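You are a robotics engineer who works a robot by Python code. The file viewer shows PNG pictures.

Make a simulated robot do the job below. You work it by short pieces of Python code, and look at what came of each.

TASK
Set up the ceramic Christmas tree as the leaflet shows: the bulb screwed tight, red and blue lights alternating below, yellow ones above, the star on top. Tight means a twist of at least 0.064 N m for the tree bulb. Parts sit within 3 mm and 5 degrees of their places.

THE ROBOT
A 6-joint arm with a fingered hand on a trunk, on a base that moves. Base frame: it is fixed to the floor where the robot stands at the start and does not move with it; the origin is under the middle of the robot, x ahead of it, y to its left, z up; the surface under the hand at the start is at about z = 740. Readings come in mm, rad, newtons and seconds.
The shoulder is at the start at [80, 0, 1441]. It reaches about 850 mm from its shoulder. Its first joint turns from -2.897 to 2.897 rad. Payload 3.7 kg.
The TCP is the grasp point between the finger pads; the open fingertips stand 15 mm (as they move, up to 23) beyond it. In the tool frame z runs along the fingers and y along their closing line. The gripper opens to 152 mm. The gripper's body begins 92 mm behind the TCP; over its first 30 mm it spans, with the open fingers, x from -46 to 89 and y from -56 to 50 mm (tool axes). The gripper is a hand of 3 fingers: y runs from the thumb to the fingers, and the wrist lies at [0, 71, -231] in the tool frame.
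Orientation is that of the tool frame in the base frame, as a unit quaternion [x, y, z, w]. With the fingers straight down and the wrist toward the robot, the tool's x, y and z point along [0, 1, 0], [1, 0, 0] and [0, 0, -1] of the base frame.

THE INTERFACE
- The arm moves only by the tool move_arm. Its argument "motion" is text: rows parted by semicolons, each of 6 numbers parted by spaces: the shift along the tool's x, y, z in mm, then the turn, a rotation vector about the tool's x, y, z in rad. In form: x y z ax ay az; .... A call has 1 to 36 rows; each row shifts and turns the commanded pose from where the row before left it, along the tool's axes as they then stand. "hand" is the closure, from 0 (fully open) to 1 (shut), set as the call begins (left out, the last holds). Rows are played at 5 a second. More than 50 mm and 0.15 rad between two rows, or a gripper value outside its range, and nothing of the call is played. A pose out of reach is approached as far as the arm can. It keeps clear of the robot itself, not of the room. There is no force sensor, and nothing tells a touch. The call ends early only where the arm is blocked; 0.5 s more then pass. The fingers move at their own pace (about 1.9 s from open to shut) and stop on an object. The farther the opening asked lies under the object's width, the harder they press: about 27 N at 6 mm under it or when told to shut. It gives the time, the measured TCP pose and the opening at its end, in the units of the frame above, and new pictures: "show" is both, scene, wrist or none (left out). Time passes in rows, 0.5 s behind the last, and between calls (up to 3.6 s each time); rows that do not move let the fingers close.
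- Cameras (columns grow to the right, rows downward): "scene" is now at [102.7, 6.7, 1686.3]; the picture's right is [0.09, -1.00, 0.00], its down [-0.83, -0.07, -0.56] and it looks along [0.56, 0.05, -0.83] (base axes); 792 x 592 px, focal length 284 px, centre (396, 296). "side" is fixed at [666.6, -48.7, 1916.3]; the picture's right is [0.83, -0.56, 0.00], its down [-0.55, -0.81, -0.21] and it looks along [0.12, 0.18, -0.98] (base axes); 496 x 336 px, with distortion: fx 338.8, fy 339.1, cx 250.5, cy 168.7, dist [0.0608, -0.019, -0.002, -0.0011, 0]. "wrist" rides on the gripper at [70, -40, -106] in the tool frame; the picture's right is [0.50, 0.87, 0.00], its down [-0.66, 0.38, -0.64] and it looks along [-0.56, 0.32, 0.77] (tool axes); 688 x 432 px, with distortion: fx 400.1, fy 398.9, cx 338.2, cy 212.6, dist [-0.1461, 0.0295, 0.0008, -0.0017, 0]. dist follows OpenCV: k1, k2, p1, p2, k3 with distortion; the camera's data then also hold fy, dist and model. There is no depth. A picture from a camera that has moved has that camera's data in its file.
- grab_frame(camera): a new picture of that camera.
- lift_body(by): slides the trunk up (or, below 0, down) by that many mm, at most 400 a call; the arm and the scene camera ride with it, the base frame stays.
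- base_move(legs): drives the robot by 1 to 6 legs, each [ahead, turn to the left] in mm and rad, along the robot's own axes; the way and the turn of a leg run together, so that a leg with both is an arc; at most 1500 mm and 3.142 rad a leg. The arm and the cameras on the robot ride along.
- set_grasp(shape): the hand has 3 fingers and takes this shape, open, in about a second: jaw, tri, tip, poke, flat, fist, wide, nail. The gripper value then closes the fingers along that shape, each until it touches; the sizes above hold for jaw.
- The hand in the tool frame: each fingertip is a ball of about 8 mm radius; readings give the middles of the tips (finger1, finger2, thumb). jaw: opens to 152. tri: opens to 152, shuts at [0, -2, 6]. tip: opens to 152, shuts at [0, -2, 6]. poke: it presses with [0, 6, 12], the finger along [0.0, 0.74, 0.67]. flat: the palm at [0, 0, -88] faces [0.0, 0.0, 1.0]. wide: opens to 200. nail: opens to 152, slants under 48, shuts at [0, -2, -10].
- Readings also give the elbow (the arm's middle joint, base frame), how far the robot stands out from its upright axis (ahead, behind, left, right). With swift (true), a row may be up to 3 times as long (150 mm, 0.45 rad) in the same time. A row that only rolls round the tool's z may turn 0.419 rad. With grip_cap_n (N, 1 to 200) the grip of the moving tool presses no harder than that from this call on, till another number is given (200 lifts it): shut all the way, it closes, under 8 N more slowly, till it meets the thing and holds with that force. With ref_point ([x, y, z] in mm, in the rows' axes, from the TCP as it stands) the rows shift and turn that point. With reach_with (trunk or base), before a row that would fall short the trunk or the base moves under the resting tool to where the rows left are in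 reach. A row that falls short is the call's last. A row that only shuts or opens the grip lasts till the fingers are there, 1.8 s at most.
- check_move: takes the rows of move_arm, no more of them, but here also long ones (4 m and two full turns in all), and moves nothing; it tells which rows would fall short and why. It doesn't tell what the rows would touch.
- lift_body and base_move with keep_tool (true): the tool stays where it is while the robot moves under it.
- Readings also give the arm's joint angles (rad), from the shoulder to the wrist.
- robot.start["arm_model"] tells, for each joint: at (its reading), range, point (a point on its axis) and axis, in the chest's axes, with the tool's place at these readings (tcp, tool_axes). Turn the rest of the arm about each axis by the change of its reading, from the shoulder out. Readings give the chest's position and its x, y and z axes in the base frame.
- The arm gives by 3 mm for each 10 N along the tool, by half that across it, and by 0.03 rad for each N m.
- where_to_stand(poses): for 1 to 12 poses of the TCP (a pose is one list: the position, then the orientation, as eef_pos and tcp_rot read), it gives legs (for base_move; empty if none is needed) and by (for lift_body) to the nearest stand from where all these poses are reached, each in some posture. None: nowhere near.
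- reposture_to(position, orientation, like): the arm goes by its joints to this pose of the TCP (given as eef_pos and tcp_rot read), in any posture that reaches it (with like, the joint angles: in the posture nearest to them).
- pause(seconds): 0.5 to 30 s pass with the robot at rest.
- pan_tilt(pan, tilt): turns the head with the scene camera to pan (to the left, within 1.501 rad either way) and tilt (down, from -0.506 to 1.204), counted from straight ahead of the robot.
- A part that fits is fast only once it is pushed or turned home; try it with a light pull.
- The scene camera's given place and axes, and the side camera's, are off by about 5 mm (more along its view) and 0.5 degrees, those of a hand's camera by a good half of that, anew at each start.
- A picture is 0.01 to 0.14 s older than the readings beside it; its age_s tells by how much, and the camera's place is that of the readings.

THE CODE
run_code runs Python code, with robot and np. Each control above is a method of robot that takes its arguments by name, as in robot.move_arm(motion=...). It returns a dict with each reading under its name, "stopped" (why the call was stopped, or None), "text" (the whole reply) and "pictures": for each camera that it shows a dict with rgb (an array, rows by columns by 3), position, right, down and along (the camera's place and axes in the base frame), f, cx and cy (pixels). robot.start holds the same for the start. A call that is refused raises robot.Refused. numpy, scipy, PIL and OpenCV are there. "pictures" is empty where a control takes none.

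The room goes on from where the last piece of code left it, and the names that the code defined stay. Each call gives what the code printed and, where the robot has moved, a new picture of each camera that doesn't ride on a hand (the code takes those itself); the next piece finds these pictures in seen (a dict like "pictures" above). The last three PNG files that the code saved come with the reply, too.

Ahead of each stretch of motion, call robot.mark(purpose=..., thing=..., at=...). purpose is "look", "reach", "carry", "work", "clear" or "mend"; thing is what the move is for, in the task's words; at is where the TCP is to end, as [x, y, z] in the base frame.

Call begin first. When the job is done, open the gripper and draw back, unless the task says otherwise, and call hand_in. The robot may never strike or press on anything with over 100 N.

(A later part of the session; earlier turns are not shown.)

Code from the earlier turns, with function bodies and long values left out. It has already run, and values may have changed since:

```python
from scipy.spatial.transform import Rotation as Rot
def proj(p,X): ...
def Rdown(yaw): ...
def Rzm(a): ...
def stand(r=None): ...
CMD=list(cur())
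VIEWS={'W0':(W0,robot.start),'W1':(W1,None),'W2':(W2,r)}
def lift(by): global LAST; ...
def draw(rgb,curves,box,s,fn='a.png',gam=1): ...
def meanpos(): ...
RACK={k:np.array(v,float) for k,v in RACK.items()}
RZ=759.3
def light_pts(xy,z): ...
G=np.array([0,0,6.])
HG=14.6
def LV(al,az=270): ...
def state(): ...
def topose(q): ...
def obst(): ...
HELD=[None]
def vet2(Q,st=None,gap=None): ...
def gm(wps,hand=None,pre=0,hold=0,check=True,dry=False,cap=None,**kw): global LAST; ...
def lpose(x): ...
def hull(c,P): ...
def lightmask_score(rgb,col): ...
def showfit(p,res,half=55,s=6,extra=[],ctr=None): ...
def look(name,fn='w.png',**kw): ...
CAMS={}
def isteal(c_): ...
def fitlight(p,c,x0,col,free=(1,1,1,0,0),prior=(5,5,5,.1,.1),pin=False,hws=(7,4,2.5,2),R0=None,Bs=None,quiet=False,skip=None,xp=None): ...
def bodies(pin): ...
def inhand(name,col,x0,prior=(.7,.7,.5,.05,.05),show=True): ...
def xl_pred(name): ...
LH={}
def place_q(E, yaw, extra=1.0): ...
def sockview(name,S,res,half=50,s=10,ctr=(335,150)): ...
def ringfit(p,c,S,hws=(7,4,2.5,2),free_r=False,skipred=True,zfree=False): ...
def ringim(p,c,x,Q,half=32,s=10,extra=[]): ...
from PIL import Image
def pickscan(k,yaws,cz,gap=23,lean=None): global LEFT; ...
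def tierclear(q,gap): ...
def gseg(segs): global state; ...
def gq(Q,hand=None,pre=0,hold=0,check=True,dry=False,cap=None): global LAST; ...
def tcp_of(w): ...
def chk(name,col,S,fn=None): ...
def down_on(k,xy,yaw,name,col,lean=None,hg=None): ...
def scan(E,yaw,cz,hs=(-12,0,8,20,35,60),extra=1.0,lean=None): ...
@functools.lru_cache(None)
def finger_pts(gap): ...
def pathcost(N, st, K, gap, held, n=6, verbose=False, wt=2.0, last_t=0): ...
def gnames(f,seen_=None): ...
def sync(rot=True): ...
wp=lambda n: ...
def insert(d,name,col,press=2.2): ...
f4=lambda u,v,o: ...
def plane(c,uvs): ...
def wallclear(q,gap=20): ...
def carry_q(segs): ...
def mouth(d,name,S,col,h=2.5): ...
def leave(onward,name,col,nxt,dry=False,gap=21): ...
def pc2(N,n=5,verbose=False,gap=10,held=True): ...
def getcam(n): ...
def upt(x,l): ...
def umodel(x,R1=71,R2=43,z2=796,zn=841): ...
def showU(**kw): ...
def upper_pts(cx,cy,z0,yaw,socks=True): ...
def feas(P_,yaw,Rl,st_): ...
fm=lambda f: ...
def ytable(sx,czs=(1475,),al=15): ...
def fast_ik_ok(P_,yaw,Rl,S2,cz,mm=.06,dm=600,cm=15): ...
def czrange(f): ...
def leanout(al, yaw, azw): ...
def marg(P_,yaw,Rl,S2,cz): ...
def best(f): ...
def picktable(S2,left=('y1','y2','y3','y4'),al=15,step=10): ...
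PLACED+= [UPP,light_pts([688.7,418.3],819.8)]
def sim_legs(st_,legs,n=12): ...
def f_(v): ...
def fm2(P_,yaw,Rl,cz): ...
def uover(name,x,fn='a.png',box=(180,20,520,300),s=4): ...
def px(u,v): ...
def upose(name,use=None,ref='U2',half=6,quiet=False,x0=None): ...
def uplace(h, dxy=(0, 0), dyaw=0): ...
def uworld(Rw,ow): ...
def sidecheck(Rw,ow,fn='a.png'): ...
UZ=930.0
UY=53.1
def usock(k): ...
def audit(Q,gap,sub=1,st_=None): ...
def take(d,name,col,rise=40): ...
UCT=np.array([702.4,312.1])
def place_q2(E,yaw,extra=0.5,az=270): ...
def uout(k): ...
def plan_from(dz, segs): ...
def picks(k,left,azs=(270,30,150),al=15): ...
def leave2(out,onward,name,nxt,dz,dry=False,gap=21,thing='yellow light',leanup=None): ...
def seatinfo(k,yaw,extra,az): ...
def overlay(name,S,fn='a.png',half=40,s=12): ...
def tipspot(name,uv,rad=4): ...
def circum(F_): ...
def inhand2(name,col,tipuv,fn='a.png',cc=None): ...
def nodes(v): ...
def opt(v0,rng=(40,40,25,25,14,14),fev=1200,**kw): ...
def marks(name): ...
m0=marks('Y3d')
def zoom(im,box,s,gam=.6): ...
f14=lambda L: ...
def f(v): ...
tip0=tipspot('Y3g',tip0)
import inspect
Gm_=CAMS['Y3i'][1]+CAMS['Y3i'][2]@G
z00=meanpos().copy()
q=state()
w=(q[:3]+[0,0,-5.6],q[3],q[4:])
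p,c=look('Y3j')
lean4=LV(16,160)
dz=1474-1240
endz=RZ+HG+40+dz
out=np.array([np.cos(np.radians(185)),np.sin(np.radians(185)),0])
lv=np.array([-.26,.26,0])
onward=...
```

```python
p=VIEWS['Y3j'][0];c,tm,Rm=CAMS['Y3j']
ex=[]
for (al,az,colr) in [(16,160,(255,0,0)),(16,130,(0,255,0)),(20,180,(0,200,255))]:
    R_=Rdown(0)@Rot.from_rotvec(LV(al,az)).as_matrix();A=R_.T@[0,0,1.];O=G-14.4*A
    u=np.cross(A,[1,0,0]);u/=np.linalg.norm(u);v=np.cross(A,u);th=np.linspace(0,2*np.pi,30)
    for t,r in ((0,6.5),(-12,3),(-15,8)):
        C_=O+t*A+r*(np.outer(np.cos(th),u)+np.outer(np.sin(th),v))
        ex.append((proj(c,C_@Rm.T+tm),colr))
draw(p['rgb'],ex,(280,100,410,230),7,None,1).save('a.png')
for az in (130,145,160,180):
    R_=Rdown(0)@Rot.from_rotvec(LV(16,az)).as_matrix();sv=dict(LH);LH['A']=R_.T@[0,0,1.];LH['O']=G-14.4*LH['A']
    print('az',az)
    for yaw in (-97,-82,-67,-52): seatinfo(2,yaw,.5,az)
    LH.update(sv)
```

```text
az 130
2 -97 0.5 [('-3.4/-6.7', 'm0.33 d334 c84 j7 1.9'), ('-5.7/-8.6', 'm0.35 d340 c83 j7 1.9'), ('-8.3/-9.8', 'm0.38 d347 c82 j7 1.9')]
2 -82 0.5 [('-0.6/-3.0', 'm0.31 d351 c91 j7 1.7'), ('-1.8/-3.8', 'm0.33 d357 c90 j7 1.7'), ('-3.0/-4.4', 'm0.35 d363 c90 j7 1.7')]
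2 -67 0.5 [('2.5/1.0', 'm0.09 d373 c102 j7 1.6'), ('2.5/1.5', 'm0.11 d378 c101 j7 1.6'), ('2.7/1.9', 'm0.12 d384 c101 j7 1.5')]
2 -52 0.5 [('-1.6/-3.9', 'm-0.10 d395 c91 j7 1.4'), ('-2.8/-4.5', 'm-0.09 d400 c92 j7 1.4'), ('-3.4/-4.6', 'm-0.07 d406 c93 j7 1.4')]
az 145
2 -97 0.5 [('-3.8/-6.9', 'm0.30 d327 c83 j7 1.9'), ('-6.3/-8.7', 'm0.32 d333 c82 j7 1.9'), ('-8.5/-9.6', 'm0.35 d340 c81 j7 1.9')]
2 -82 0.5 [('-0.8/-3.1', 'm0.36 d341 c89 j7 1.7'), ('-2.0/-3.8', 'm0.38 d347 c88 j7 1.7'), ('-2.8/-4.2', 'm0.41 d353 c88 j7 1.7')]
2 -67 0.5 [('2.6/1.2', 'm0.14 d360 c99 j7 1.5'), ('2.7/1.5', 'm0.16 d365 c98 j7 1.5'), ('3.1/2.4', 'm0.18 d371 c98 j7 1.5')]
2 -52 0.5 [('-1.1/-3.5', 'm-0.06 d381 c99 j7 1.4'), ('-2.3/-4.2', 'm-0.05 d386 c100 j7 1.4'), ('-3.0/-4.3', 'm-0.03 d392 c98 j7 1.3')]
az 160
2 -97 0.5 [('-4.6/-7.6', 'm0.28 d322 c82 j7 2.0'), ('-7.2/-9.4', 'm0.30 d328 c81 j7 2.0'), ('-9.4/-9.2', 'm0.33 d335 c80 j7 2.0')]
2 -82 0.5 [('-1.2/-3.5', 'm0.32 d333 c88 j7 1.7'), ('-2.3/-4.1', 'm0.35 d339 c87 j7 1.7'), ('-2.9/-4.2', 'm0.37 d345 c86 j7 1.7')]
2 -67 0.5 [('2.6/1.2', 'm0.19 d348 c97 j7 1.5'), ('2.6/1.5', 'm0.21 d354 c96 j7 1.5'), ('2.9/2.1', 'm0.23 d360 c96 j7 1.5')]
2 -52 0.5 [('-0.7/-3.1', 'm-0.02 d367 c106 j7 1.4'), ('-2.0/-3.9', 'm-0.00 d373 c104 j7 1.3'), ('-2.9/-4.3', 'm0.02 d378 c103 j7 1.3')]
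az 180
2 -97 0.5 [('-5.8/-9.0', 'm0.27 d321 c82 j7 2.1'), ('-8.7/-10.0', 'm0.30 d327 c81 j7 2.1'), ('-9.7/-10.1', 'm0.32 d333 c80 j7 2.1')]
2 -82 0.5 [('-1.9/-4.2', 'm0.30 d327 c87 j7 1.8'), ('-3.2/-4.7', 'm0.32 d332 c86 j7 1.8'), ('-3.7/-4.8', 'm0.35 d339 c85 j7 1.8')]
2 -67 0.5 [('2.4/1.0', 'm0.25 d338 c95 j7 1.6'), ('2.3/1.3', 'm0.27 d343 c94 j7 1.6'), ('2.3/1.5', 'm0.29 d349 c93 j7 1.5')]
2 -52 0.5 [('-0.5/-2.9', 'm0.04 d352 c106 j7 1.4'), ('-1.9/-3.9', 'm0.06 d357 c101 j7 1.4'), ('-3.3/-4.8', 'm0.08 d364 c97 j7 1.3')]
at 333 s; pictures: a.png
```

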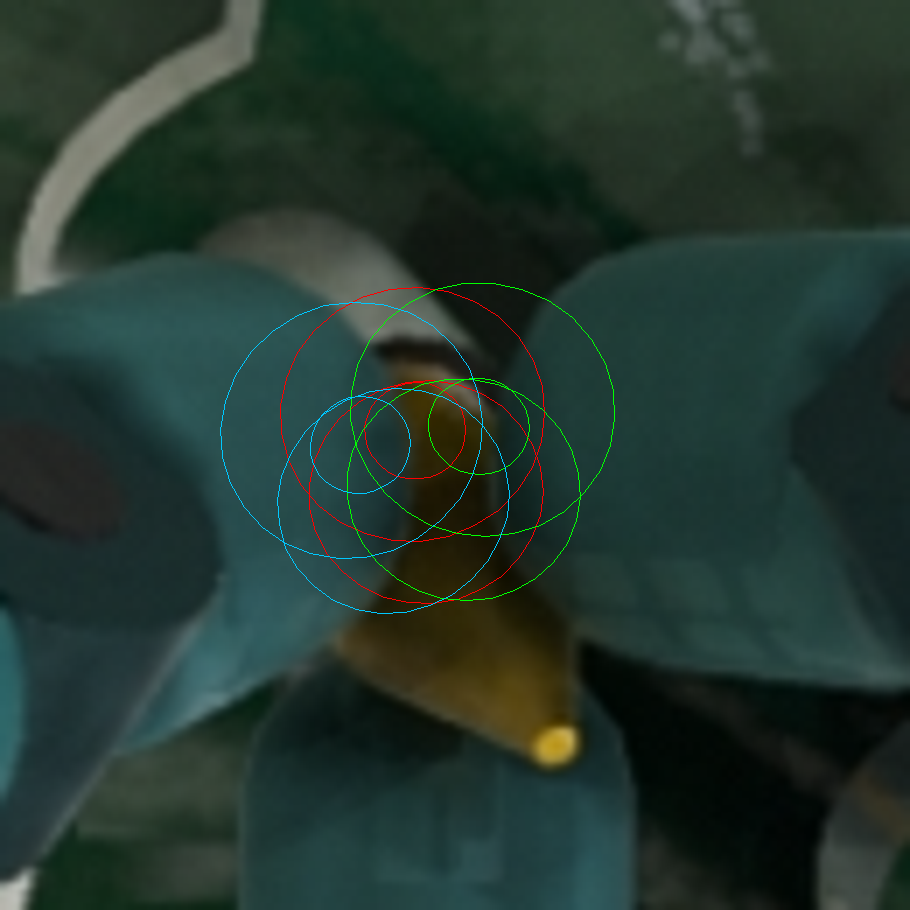

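```python
lean4=LV(17,155)
onward=[([([606,322,1000],-49,lv),([622,226,995],-75,lv*[.9,1,1]),([748,19,1003],-108,np.array([-.12,.26,0])),([*RACK['y4'],endz],-147,lean4)],dict(step=45,blend=60))]
ok=leave2(out,onward,'Y3k','yellow light',dz)
if ok:
    p,c=look('Y4a');r=fitlight(p,c,[*RACK['y4'],RZ,0,0],'y',free=(1,1,0,0,0));showfit(p,r).save('a.png');print(r[0])
```

```text
vet 22 rows: joints 0.10 reach 580 leaflet 54 hand 2 (row 0) held 99 forearm 99
wall 36.985438058312276
vet 2 rows: joints 0.10 reach 368 leaflet 86 hand 2 (row 0) held 99 forearm 99
t 335.1 cmd [ 646.95  349.15 1005.53] yaw -38.0 | cam [ 1.2 -0.1  1.2] eef [-0.  0.  1.] fk [-0.2  0.  -0.8] | rot [ 1.  5. -2.] gap 21.0 cz 1474.0 
vet 20 rows: joints 0.12 reach 580 leaflet 54 hand 10 (row 0) held 99 forearm 99
t 339.5 cmd [ 921.78 -267.14 1053.64] yaw -147.0 | cam [ 1.8  1.4 -1.6] eef [ 0.3  1.9 -2.9] fk [-0.5  1.5 -3.1] | rot [-1.  3. -4.] gap 26.5 cz 1474.0 
t 342.9 cmd [ 921.78 -267.14  819.64] yaw -147.0 | cam [1.4 1.3 0.1] eef [0.3 1.7 0.4] fk [ 0.3  3.4 -1.4] | rot [-2.  3. -2.] gap 26.5 cz 1240.8 
light [ 924.19 -268.77  759.3 ] tilt [0. 0.] n 85 mean res -0.32 med 0.40
[ 924.19 -268.77  759.3     0.      0.  ]
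at 343 s; pictures: scene, side, b.png, w.png, a.png
```

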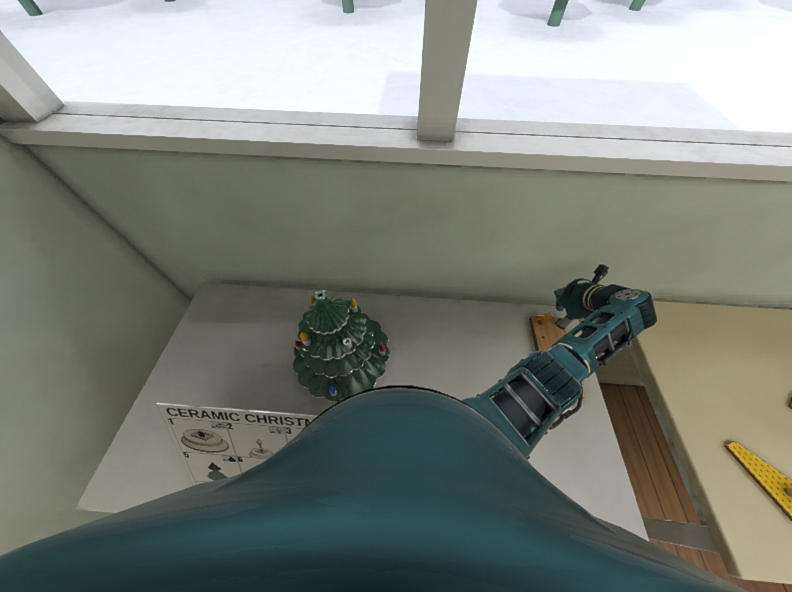

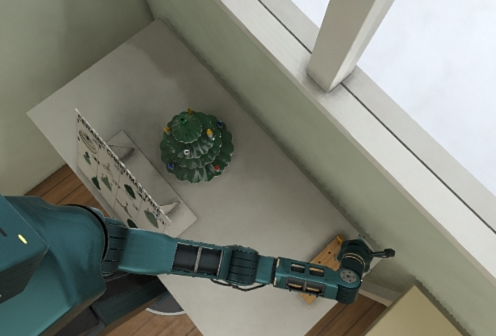

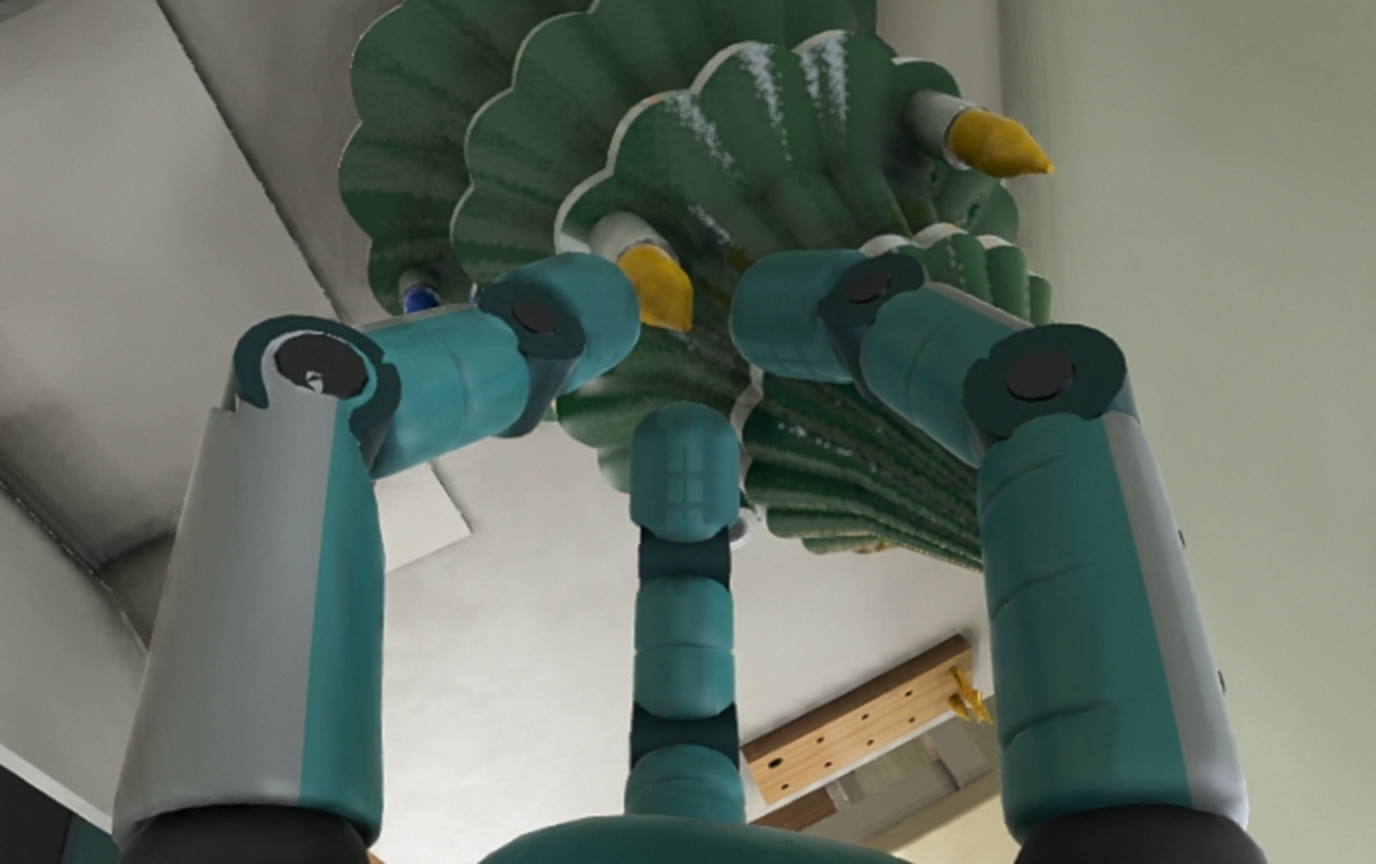

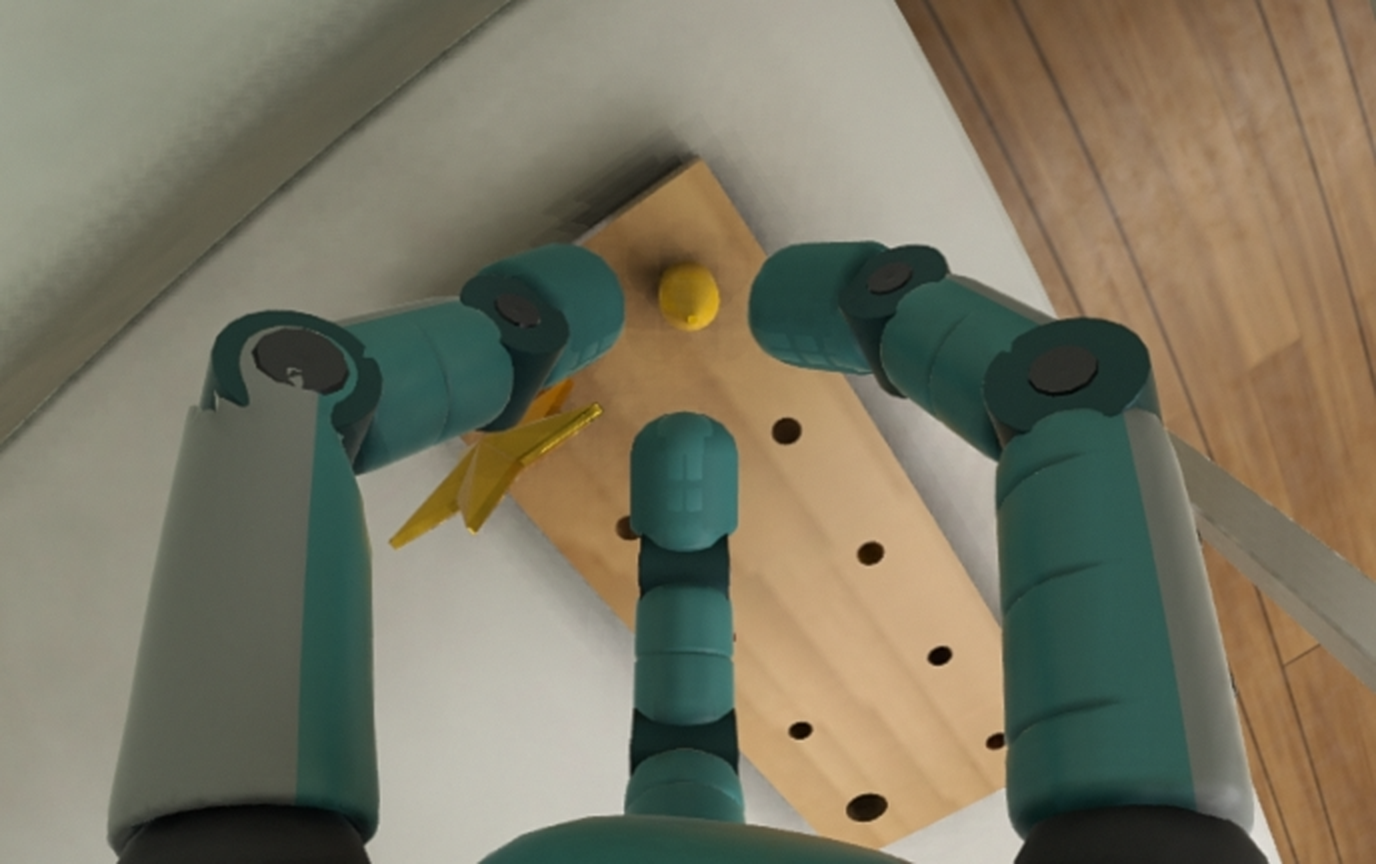

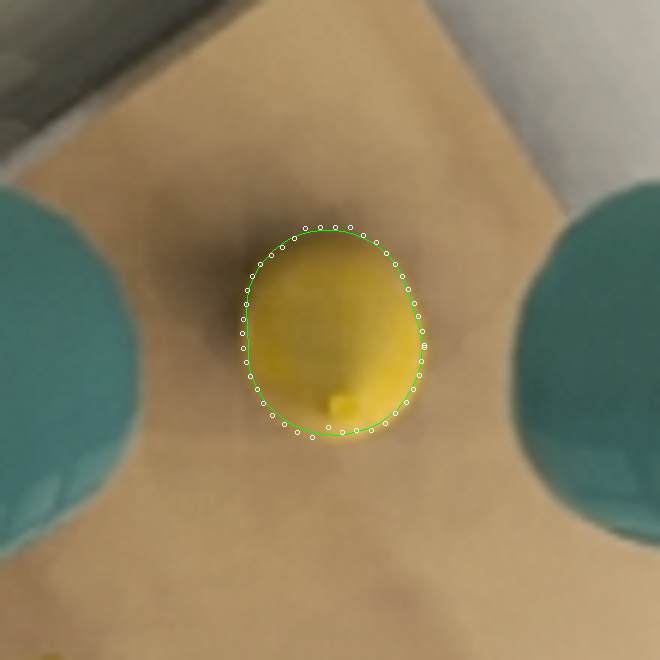

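```python
d=down_on('y4',r[0][:2],-147,'Y4b','y',lean=lean4)
```

```text
vet 4 rows: joints 0.55 reach 598 leaflet 103 hand 8 (row 0) held 99 forearm 99
t 344.1 cmd [ 922.7  -267.84  779.64] yaw -147.0 | cam [-1.1 -1.5  1.4] eef [-1.3 -0.3 -0.5] fk [-2.2 -1.7 -0.7] | rot [-1.  1. -2.] gap 24.1 cz 1241.5 
light [ 923.63 -268.91  759.3 ] tilt [0. 0.] n 107 mean res -0.51 med 0.50
G now [ 922.64 -269.93  773.94] off [ 0.99  1.03 -0.04]
at 344 s; pictures: scene, side, w.png, a.png
```

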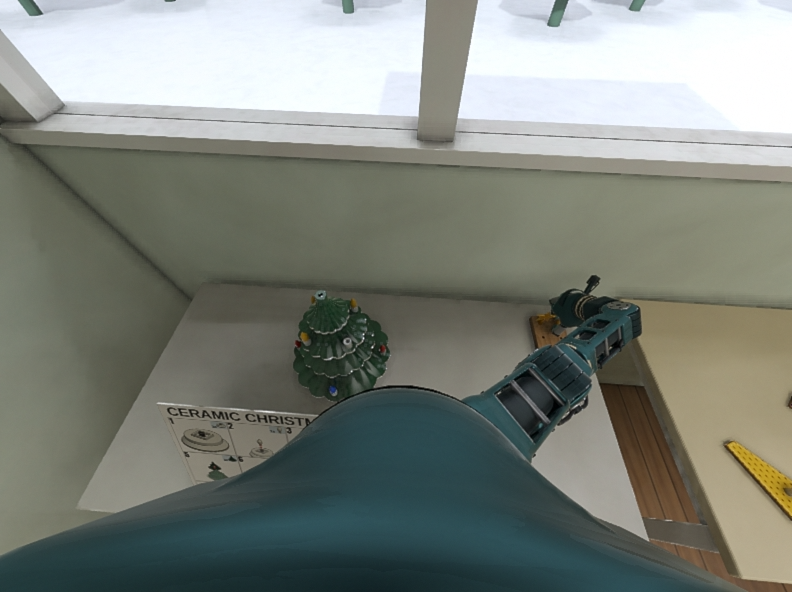

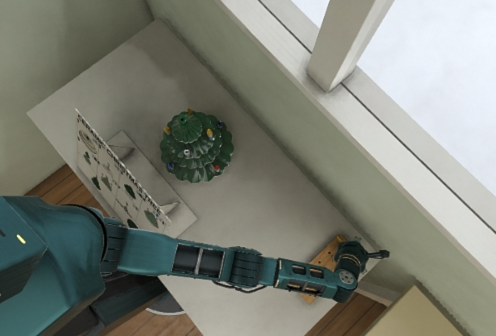

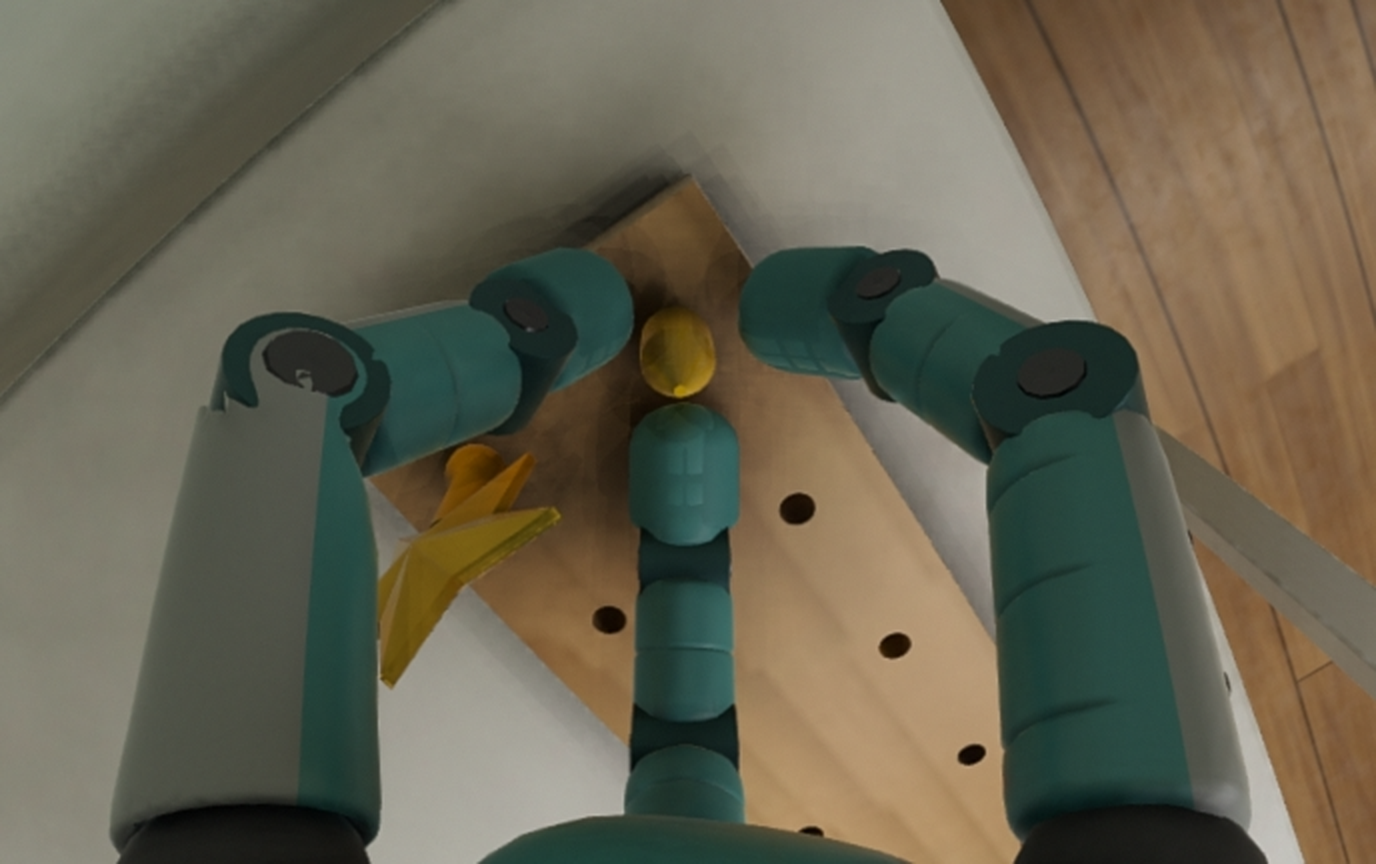

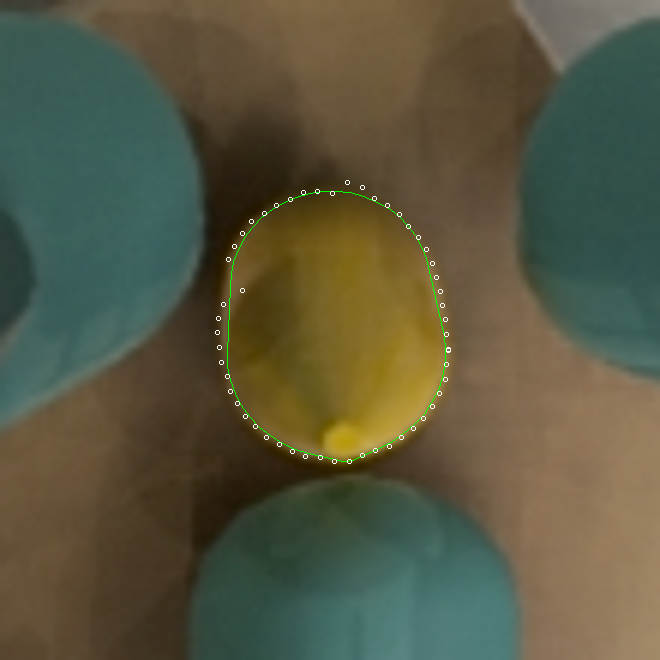

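```python
r=take(d,'Y4c','y',rise=27)
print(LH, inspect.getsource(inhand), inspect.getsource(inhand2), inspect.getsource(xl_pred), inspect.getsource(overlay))
Image.fromarray(VIEWS['Y4c'][0]['rgb'][110:230,280:400]).resize((960,960),Image.LANCZOS).save('b.png')
```

```text
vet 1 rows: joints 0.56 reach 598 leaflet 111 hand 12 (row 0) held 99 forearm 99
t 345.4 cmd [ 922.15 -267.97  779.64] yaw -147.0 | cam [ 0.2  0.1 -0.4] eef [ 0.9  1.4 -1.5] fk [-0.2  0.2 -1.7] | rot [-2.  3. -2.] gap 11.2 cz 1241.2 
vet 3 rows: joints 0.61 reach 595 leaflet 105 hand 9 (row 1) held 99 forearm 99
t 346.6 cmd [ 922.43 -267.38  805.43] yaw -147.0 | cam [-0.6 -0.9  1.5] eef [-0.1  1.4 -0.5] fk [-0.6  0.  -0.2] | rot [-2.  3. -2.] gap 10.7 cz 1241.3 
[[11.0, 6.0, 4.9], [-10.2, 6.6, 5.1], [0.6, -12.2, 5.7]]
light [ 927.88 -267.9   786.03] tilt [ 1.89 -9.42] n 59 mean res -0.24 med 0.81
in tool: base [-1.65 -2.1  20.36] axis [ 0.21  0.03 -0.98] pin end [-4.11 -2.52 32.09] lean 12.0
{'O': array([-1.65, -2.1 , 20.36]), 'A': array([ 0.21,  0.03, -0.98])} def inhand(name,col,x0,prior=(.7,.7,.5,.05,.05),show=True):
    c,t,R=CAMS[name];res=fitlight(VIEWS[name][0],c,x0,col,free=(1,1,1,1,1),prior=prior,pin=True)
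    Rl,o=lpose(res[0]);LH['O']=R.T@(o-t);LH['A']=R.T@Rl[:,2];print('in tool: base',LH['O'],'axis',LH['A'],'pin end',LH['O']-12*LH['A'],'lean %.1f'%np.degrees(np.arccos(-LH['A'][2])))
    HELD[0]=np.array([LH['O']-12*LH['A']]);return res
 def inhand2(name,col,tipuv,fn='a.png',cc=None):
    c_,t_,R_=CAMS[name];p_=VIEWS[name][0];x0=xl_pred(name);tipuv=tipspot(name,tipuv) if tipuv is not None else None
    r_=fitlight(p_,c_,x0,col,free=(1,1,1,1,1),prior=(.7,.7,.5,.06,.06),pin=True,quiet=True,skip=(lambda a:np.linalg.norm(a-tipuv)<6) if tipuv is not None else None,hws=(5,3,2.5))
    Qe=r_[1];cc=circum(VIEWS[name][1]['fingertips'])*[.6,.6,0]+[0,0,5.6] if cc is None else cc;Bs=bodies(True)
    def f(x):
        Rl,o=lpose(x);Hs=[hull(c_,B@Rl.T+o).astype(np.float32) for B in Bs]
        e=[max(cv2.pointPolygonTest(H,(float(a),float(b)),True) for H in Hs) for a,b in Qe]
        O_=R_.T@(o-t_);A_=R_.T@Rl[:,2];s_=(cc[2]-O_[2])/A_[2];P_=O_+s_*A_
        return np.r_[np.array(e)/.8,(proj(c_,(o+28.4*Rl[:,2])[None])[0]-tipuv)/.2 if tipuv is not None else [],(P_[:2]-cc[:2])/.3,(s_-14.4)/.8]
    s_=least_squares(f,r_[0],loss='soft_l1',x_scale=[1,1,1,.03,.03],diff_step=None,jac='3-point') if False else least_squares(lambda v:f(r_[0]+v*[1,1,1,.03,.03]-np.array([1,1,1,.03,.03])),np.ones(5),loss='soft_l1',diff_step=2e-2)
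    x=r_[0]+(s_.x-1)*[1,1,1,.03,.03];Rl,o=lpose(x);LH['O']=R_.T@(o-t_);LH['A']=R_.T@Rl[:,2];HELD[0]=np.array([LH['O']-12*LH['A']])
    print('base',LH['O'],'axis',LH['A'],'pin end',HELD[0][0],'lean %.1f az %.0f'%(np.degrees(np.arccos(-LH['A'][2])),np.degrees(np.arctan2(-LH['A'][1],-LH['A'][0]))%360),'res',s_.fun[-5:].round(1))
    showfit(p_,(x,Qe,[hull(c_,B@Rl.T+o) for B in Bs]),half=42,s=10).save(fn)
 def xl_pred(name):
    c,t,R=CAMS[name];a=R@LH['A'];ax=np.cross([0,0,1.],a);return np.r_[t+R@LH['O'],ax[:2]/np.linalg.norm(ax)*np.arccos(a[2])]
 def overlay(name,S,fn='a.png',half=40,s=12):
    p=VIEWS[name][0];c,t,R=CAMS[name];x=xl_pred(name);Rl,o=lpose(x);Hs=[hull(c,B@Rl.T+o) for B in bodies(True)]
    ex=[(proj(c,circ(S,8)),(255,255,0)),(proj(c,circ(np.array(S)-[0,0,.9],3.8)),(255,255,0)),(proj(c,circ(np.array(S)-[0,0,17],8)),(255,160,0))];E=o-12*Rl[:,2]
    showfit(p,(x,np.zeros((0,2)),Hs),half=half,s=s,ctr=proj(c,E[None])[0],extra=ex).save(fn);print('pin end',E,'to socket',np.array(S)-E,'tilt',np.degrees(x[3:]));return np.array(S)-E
at 347 s; pictures: scene, side, w.png, a.png, b.png
```

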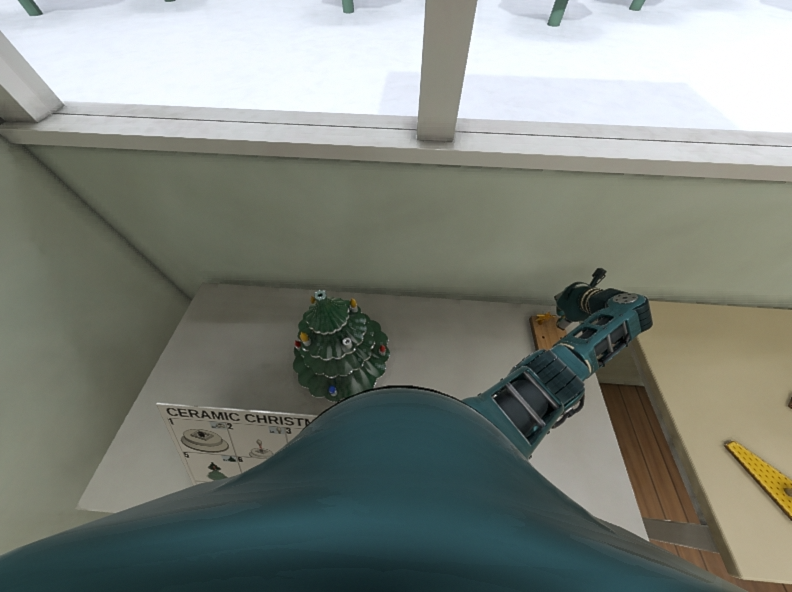

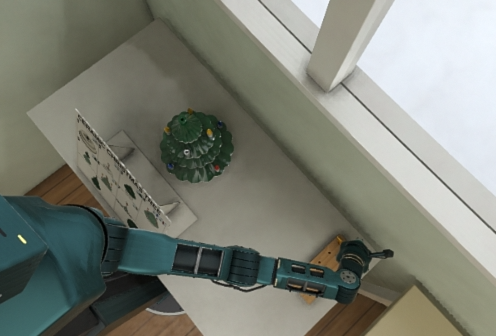

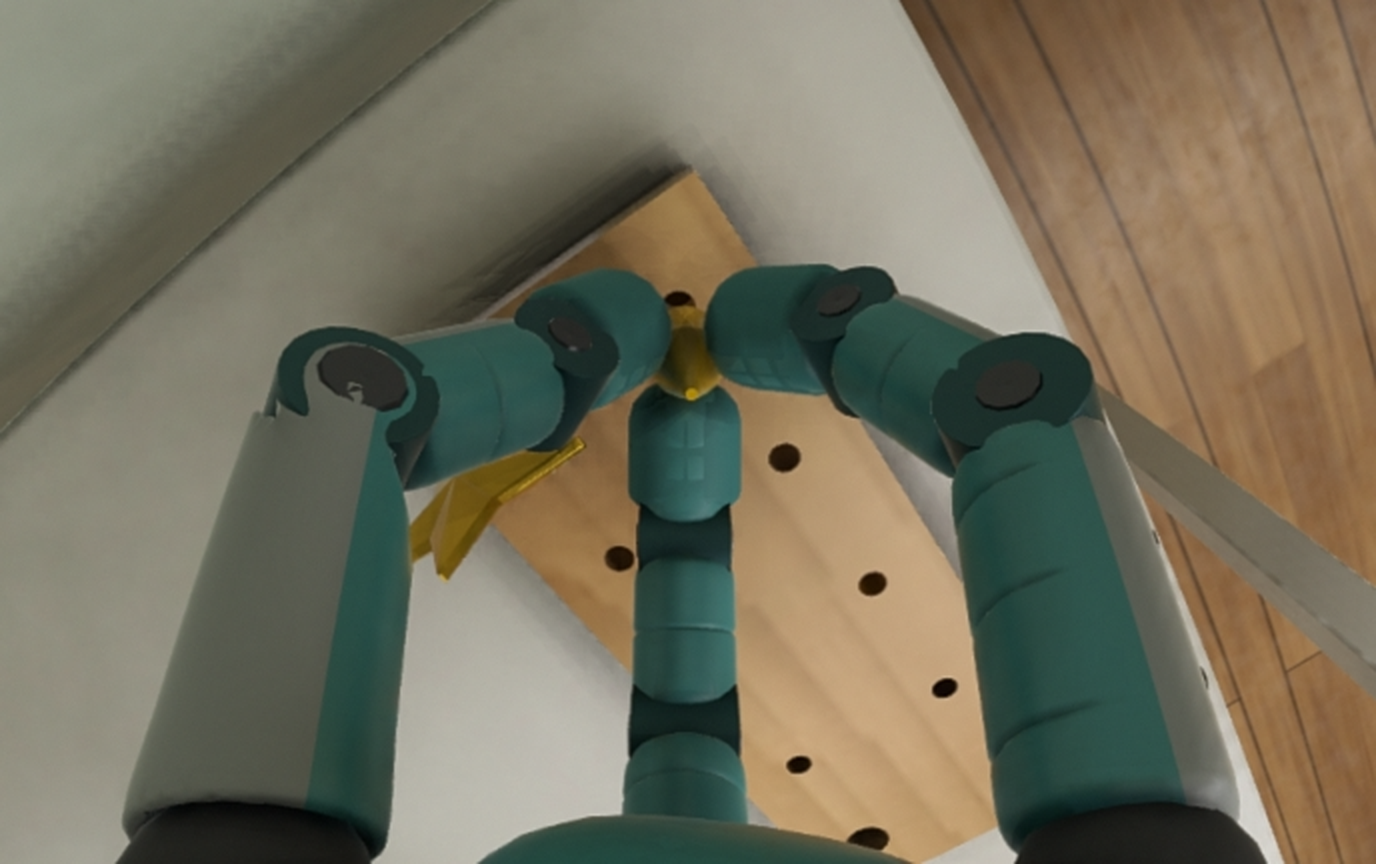

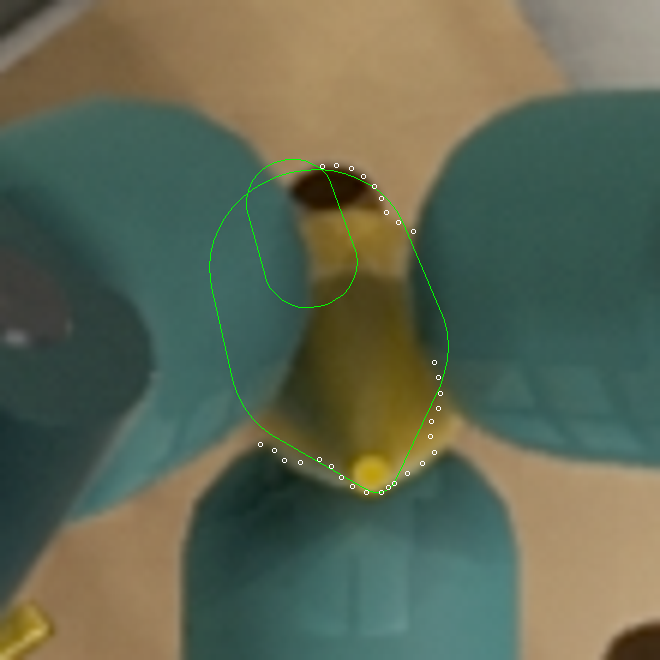

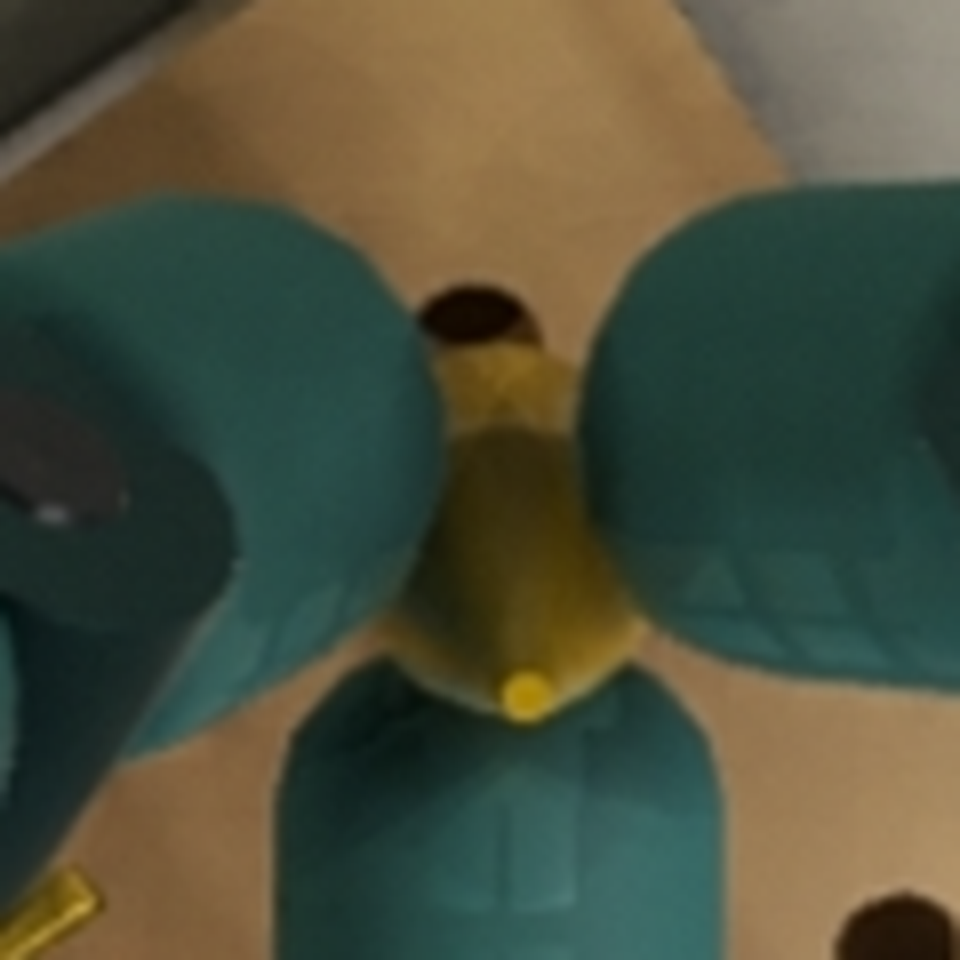

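```python
R_=CAMS['Y4b'][2];LH['A']=R_.T@[0,0,1.];LH['O']=G-14.4*LH['A'];HELD[0]=np.array([LH['O']-12*LH['A']]);LH0=dict(LH);print(LH, HELD)
by=1476-stand()[3]
robot.mark(purpose='carry',thing='yellow light',at=[round(float(v),1) for v in CMD[0]+[0,0,by]]);lift(by)
p,c=look('Y4d')
Image.fromarray(VIEWS['Y4d'][0]['rgb'][110:230,280:400]).resize((960,960),Image.LANCZOS).save('b.png')
tip4=tipspot('Y4d',[345.5,197]);print(tip4,tipspot('Y4c',[345.5,197]), proj(c,(CAMS['Y4d'][1]+CAMS['Y4d'][2]@(LH['O']+28.4*LH['A']))[None]))
inhand2('Y4d','y',tip4)
```

```text
{'O': array([-3.82,  1.76, 19.77]), 'A': array([ 0.27, -0.12, -0.96])} [array([[-7.01,  3.23, 31.25]])]
t 349.9 cmd [ 922.43 -267.38 1040.13] yaw -147.0 | cam [-1.3 -0.7  0.3] eef [-0.7  0.9 -0.4] fk [-0.9 -0.4 -0.4] | rot [-2.  3. -2.] gap 10.7 cz 1475.8 
[346.03 196.95] [346.08 196.93] [[344.27 196.81]]
base [-3.82  0.47 21.01] axis [ 0.25 -0.04 -0.97] pin end [-6.84  1.   32.61] lean 14.8 az 170 res [-0.1  0.2  0.2 -1.   1.9]
at 350 s; pictures: scene, side, w.png, b.png, a.png
```

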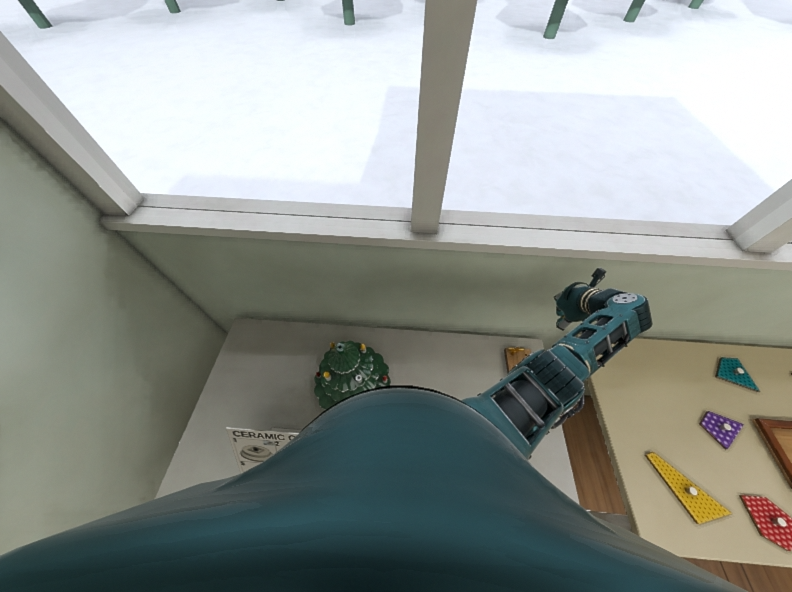

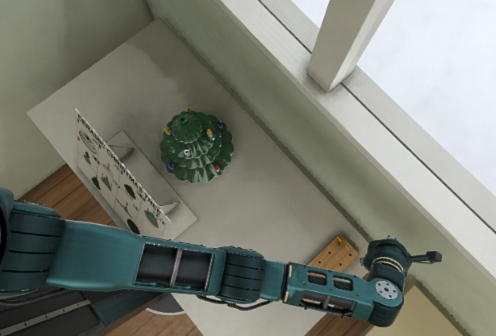

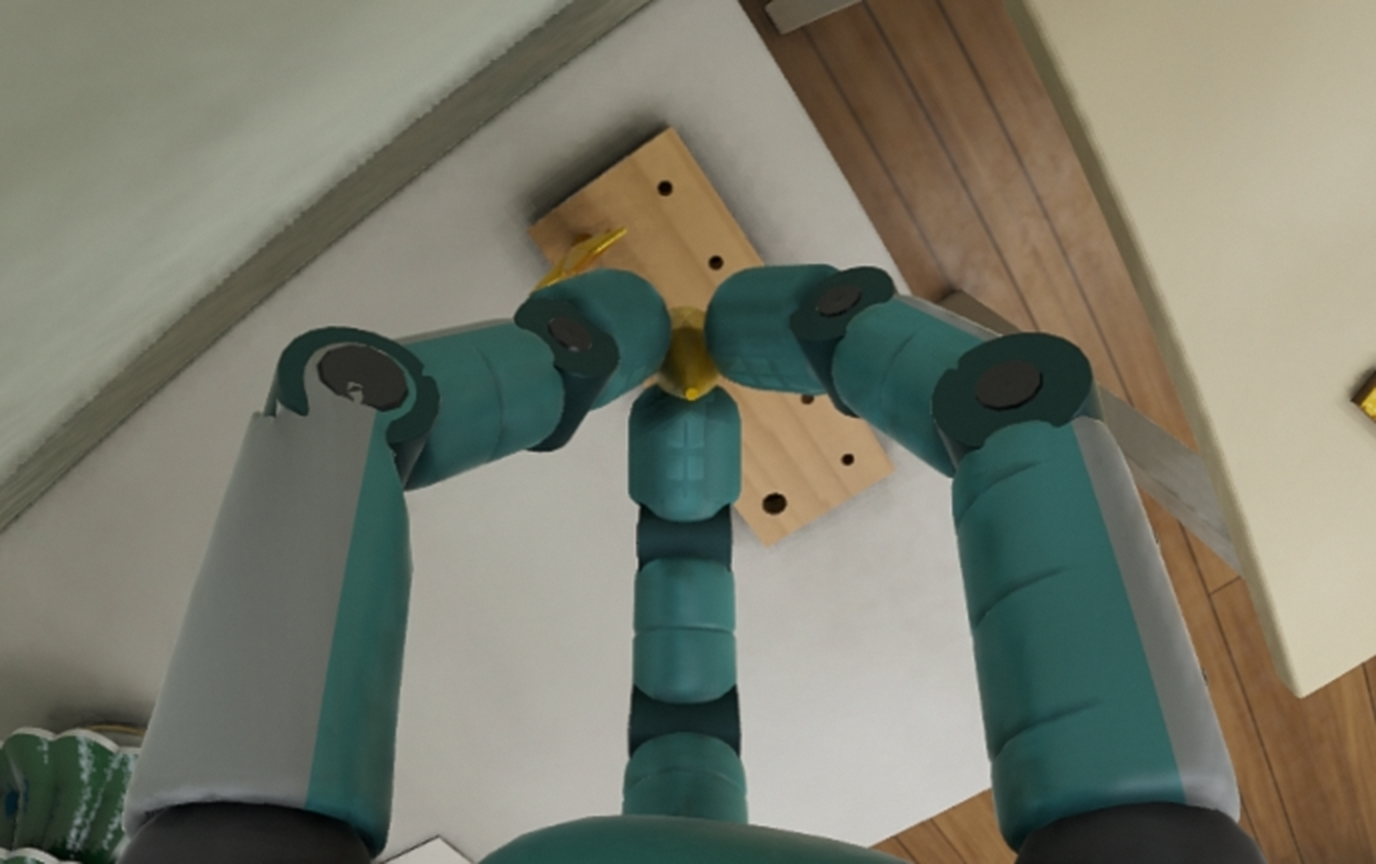

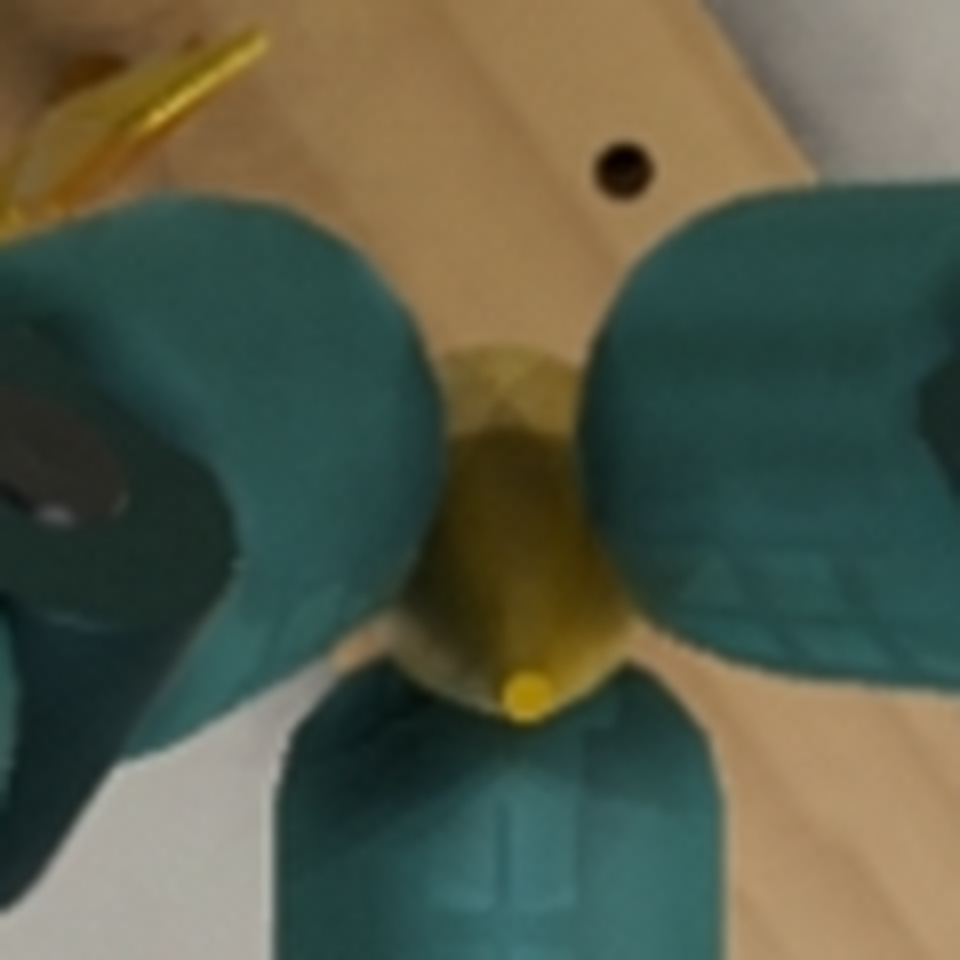

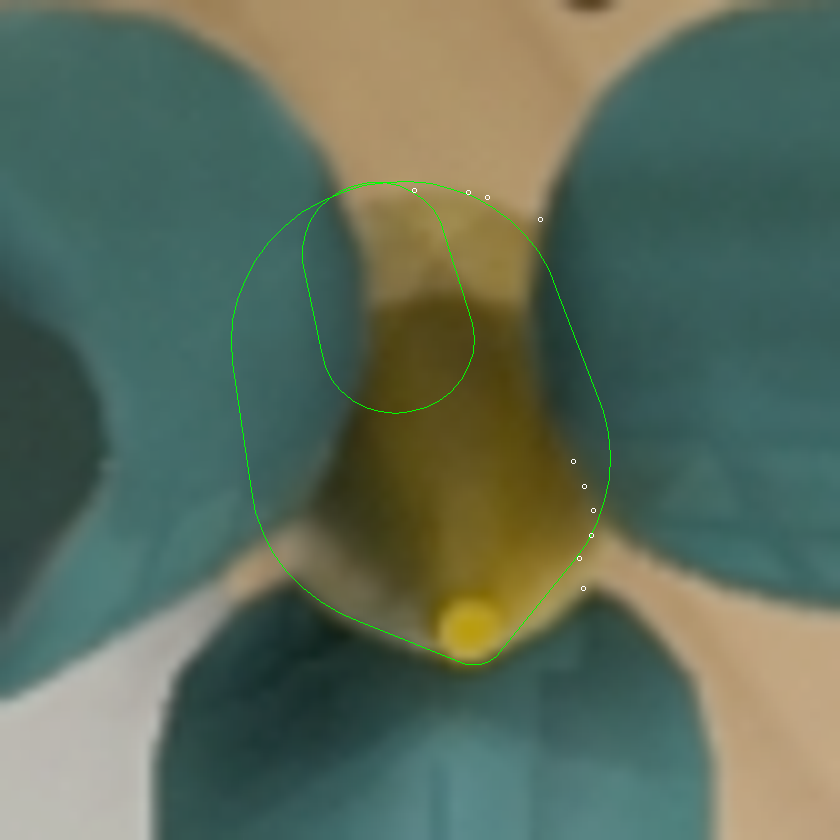

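```python
LH.update(LH0);HELD[0]=np.array([LH['O']-12*LH['A']]);sync()
S2x=np.array([666.3,262.8,958.])
wf=place_q2(S2x+uout(2)*6+[0,0,15],-67,0.,160);print(wf)
wmid=(wf[0]+uout(2)*45+[10,-25,8],-76,wf[2]*.6+np.array([-.12,.26,0])*.4)
segs=[([([760,0,1012],-112,np.array([-.06,.27,0])),wmid,wf],dict(step=45,blend=50))]
Q=carry_q(segs);audit(Q,10);print(min(wallclear(x) for x in Q))
```

```text
(array([662.7, 258. , 999.4]), -67, array([0.12, 0.27, 0.  ]))
[ 919. -262. 1034. -146.] lean 17 j 0.72 j7 1.6 d 580 leaf 274 hand 196.4 held 184
[ 912. -250. 1033. -145.] lean 17 j 0.66 j7 1.6 d 570 leaf 256 hand 195.7 held 183
[ 890. -213. 1030. -140.] lean 16 j 0.53 j7 1.6 d 539 leaf 211 hand 195.4 held 181
[ 867. -177. 1027. -135.] lean 16 j 0.42 j7 1.7 d 508 leaf 174 hand 198.3 held 183
[ 845. -140. 1024. -130.] lean 16 j 0.33 j7 1.7 d 478 leaf 143 hand 206.4 held 194
[ 823. -103. 1021. -126.] lean 15 j 0.26 j7 1.7 d 449 leaf 118 hand 221.0 held 213
[ 800.  -67. 1018. -121.] lean 15 j 0.20 j7 1.7 d 420 leaf 99 hand 242.1 held 238
[ 778.  -30. 1015. -116.] lean 16 j 0.16 j7 1.7 d 393 leaf 88 hand 249.1 held 268
[ 756.    7. 1012. -110.] lean 16 j 0.12 j7 1.6 d 369 leaf 88 hand 210.3 held 244
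[ 734.   44. 1011. -104.] lean 16 j 0.09 j7 1.6 d 349 leaf 97 hand 175.1 held 205
[ 713.   81. 1010.  -97.] lean 15 j 0.06 j7 1.6 d 333 leaf 109 hand 139.7 held 168
[ 691.  118. 1009.  -90.] lean 15 j 0.05 j7 1.6 d 319 leaf 103 hand 110.2 held 132
[ 670.  156. 1008.  -84.] lean 15 j 0.06 j7 1.5 d 309 leaf 86 hand 85.5 held 100
[ 654.  195. 1007.  -77.] lean 15 j 0.09 j7 1.6 d 307 leaf 78 hand 61.6 held 70
[ 657.  237. 1002.  -70.] lean 16 j 0.13 j7 1.6 d 326 leaf 88 hand 28.4 held 41
[663. 258. 999. -67.] lean 17 j 0.14 j7 1.6 d 341 leaf 97 hand 10.7 held 25
39.16914109890981
at 350 s; pictures: none, as the robot has not moved
```

```python
wmid=(wf[0]+uout(2)*45+[10,-25,2],-78,np.array([0.0,.30,0]))
segs=[([([760,0,1003],-114,np.array([-.06,.30,0])),wmid,wf],dict(step=45,blend=50))]
Q=carry_q(segs);Q=np.vstack([Q[:-1],(Q[-2]+2*Q[-1])/3,Q[-1]])
if gq(Q,dry=True):
    robot.mark(purpose='carry',thing='yellow light',at=tcp_of(Q[-1]));gq(Q)
    p,c=look('Y4e');x,Qr=ringfit(p,c,S2x);print(tipspot('Y4e',tip4)-tip4)
    inhand2('Y4e','y',tip4,'b.png');d=overlay('Y4e',x[:3],'a.png')
```

```text
vet 17 rows: joints 0.14 reach 580 leaflet 74 hand 11 (row 16) held 25 forearm 99
vet 17 rows: joints 0.14 reach 580 leaflet 74 hand 11 (row 16) held 25 forearm 99
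t 353.8 cmd [ 661.52  256.7  1005.14] yaw -67.0 | cam [ 0.6 -1.2  3.1] eef [ 0.4 -0.2  2.6] fk [-0.3 -1.2  2. ] | rot [ 4. -0.  2.] gap 11.4 cz 1475.8 
ring [665.99 263.26 958.     8.     3.8 ] n [np.int64(44), np.int64(62), np.int64(13)] med res 0.51
[ 2.85 -0.61]
base [-3.89  0.12 21.17] axis [ 0.27 -0.01 -0.96] pin end [-7.14  0.2  32.72] lean 15.8 az 179 res [-0.7 -0.3  1.3  0.4  2.2]
pin end [661.89 260.28 974.49] to socket [  4.1    2.98 -16.49] tilt [6.19 2.92]
at 354 s; pictures: scene, side, w.png, b.png, a.png
```

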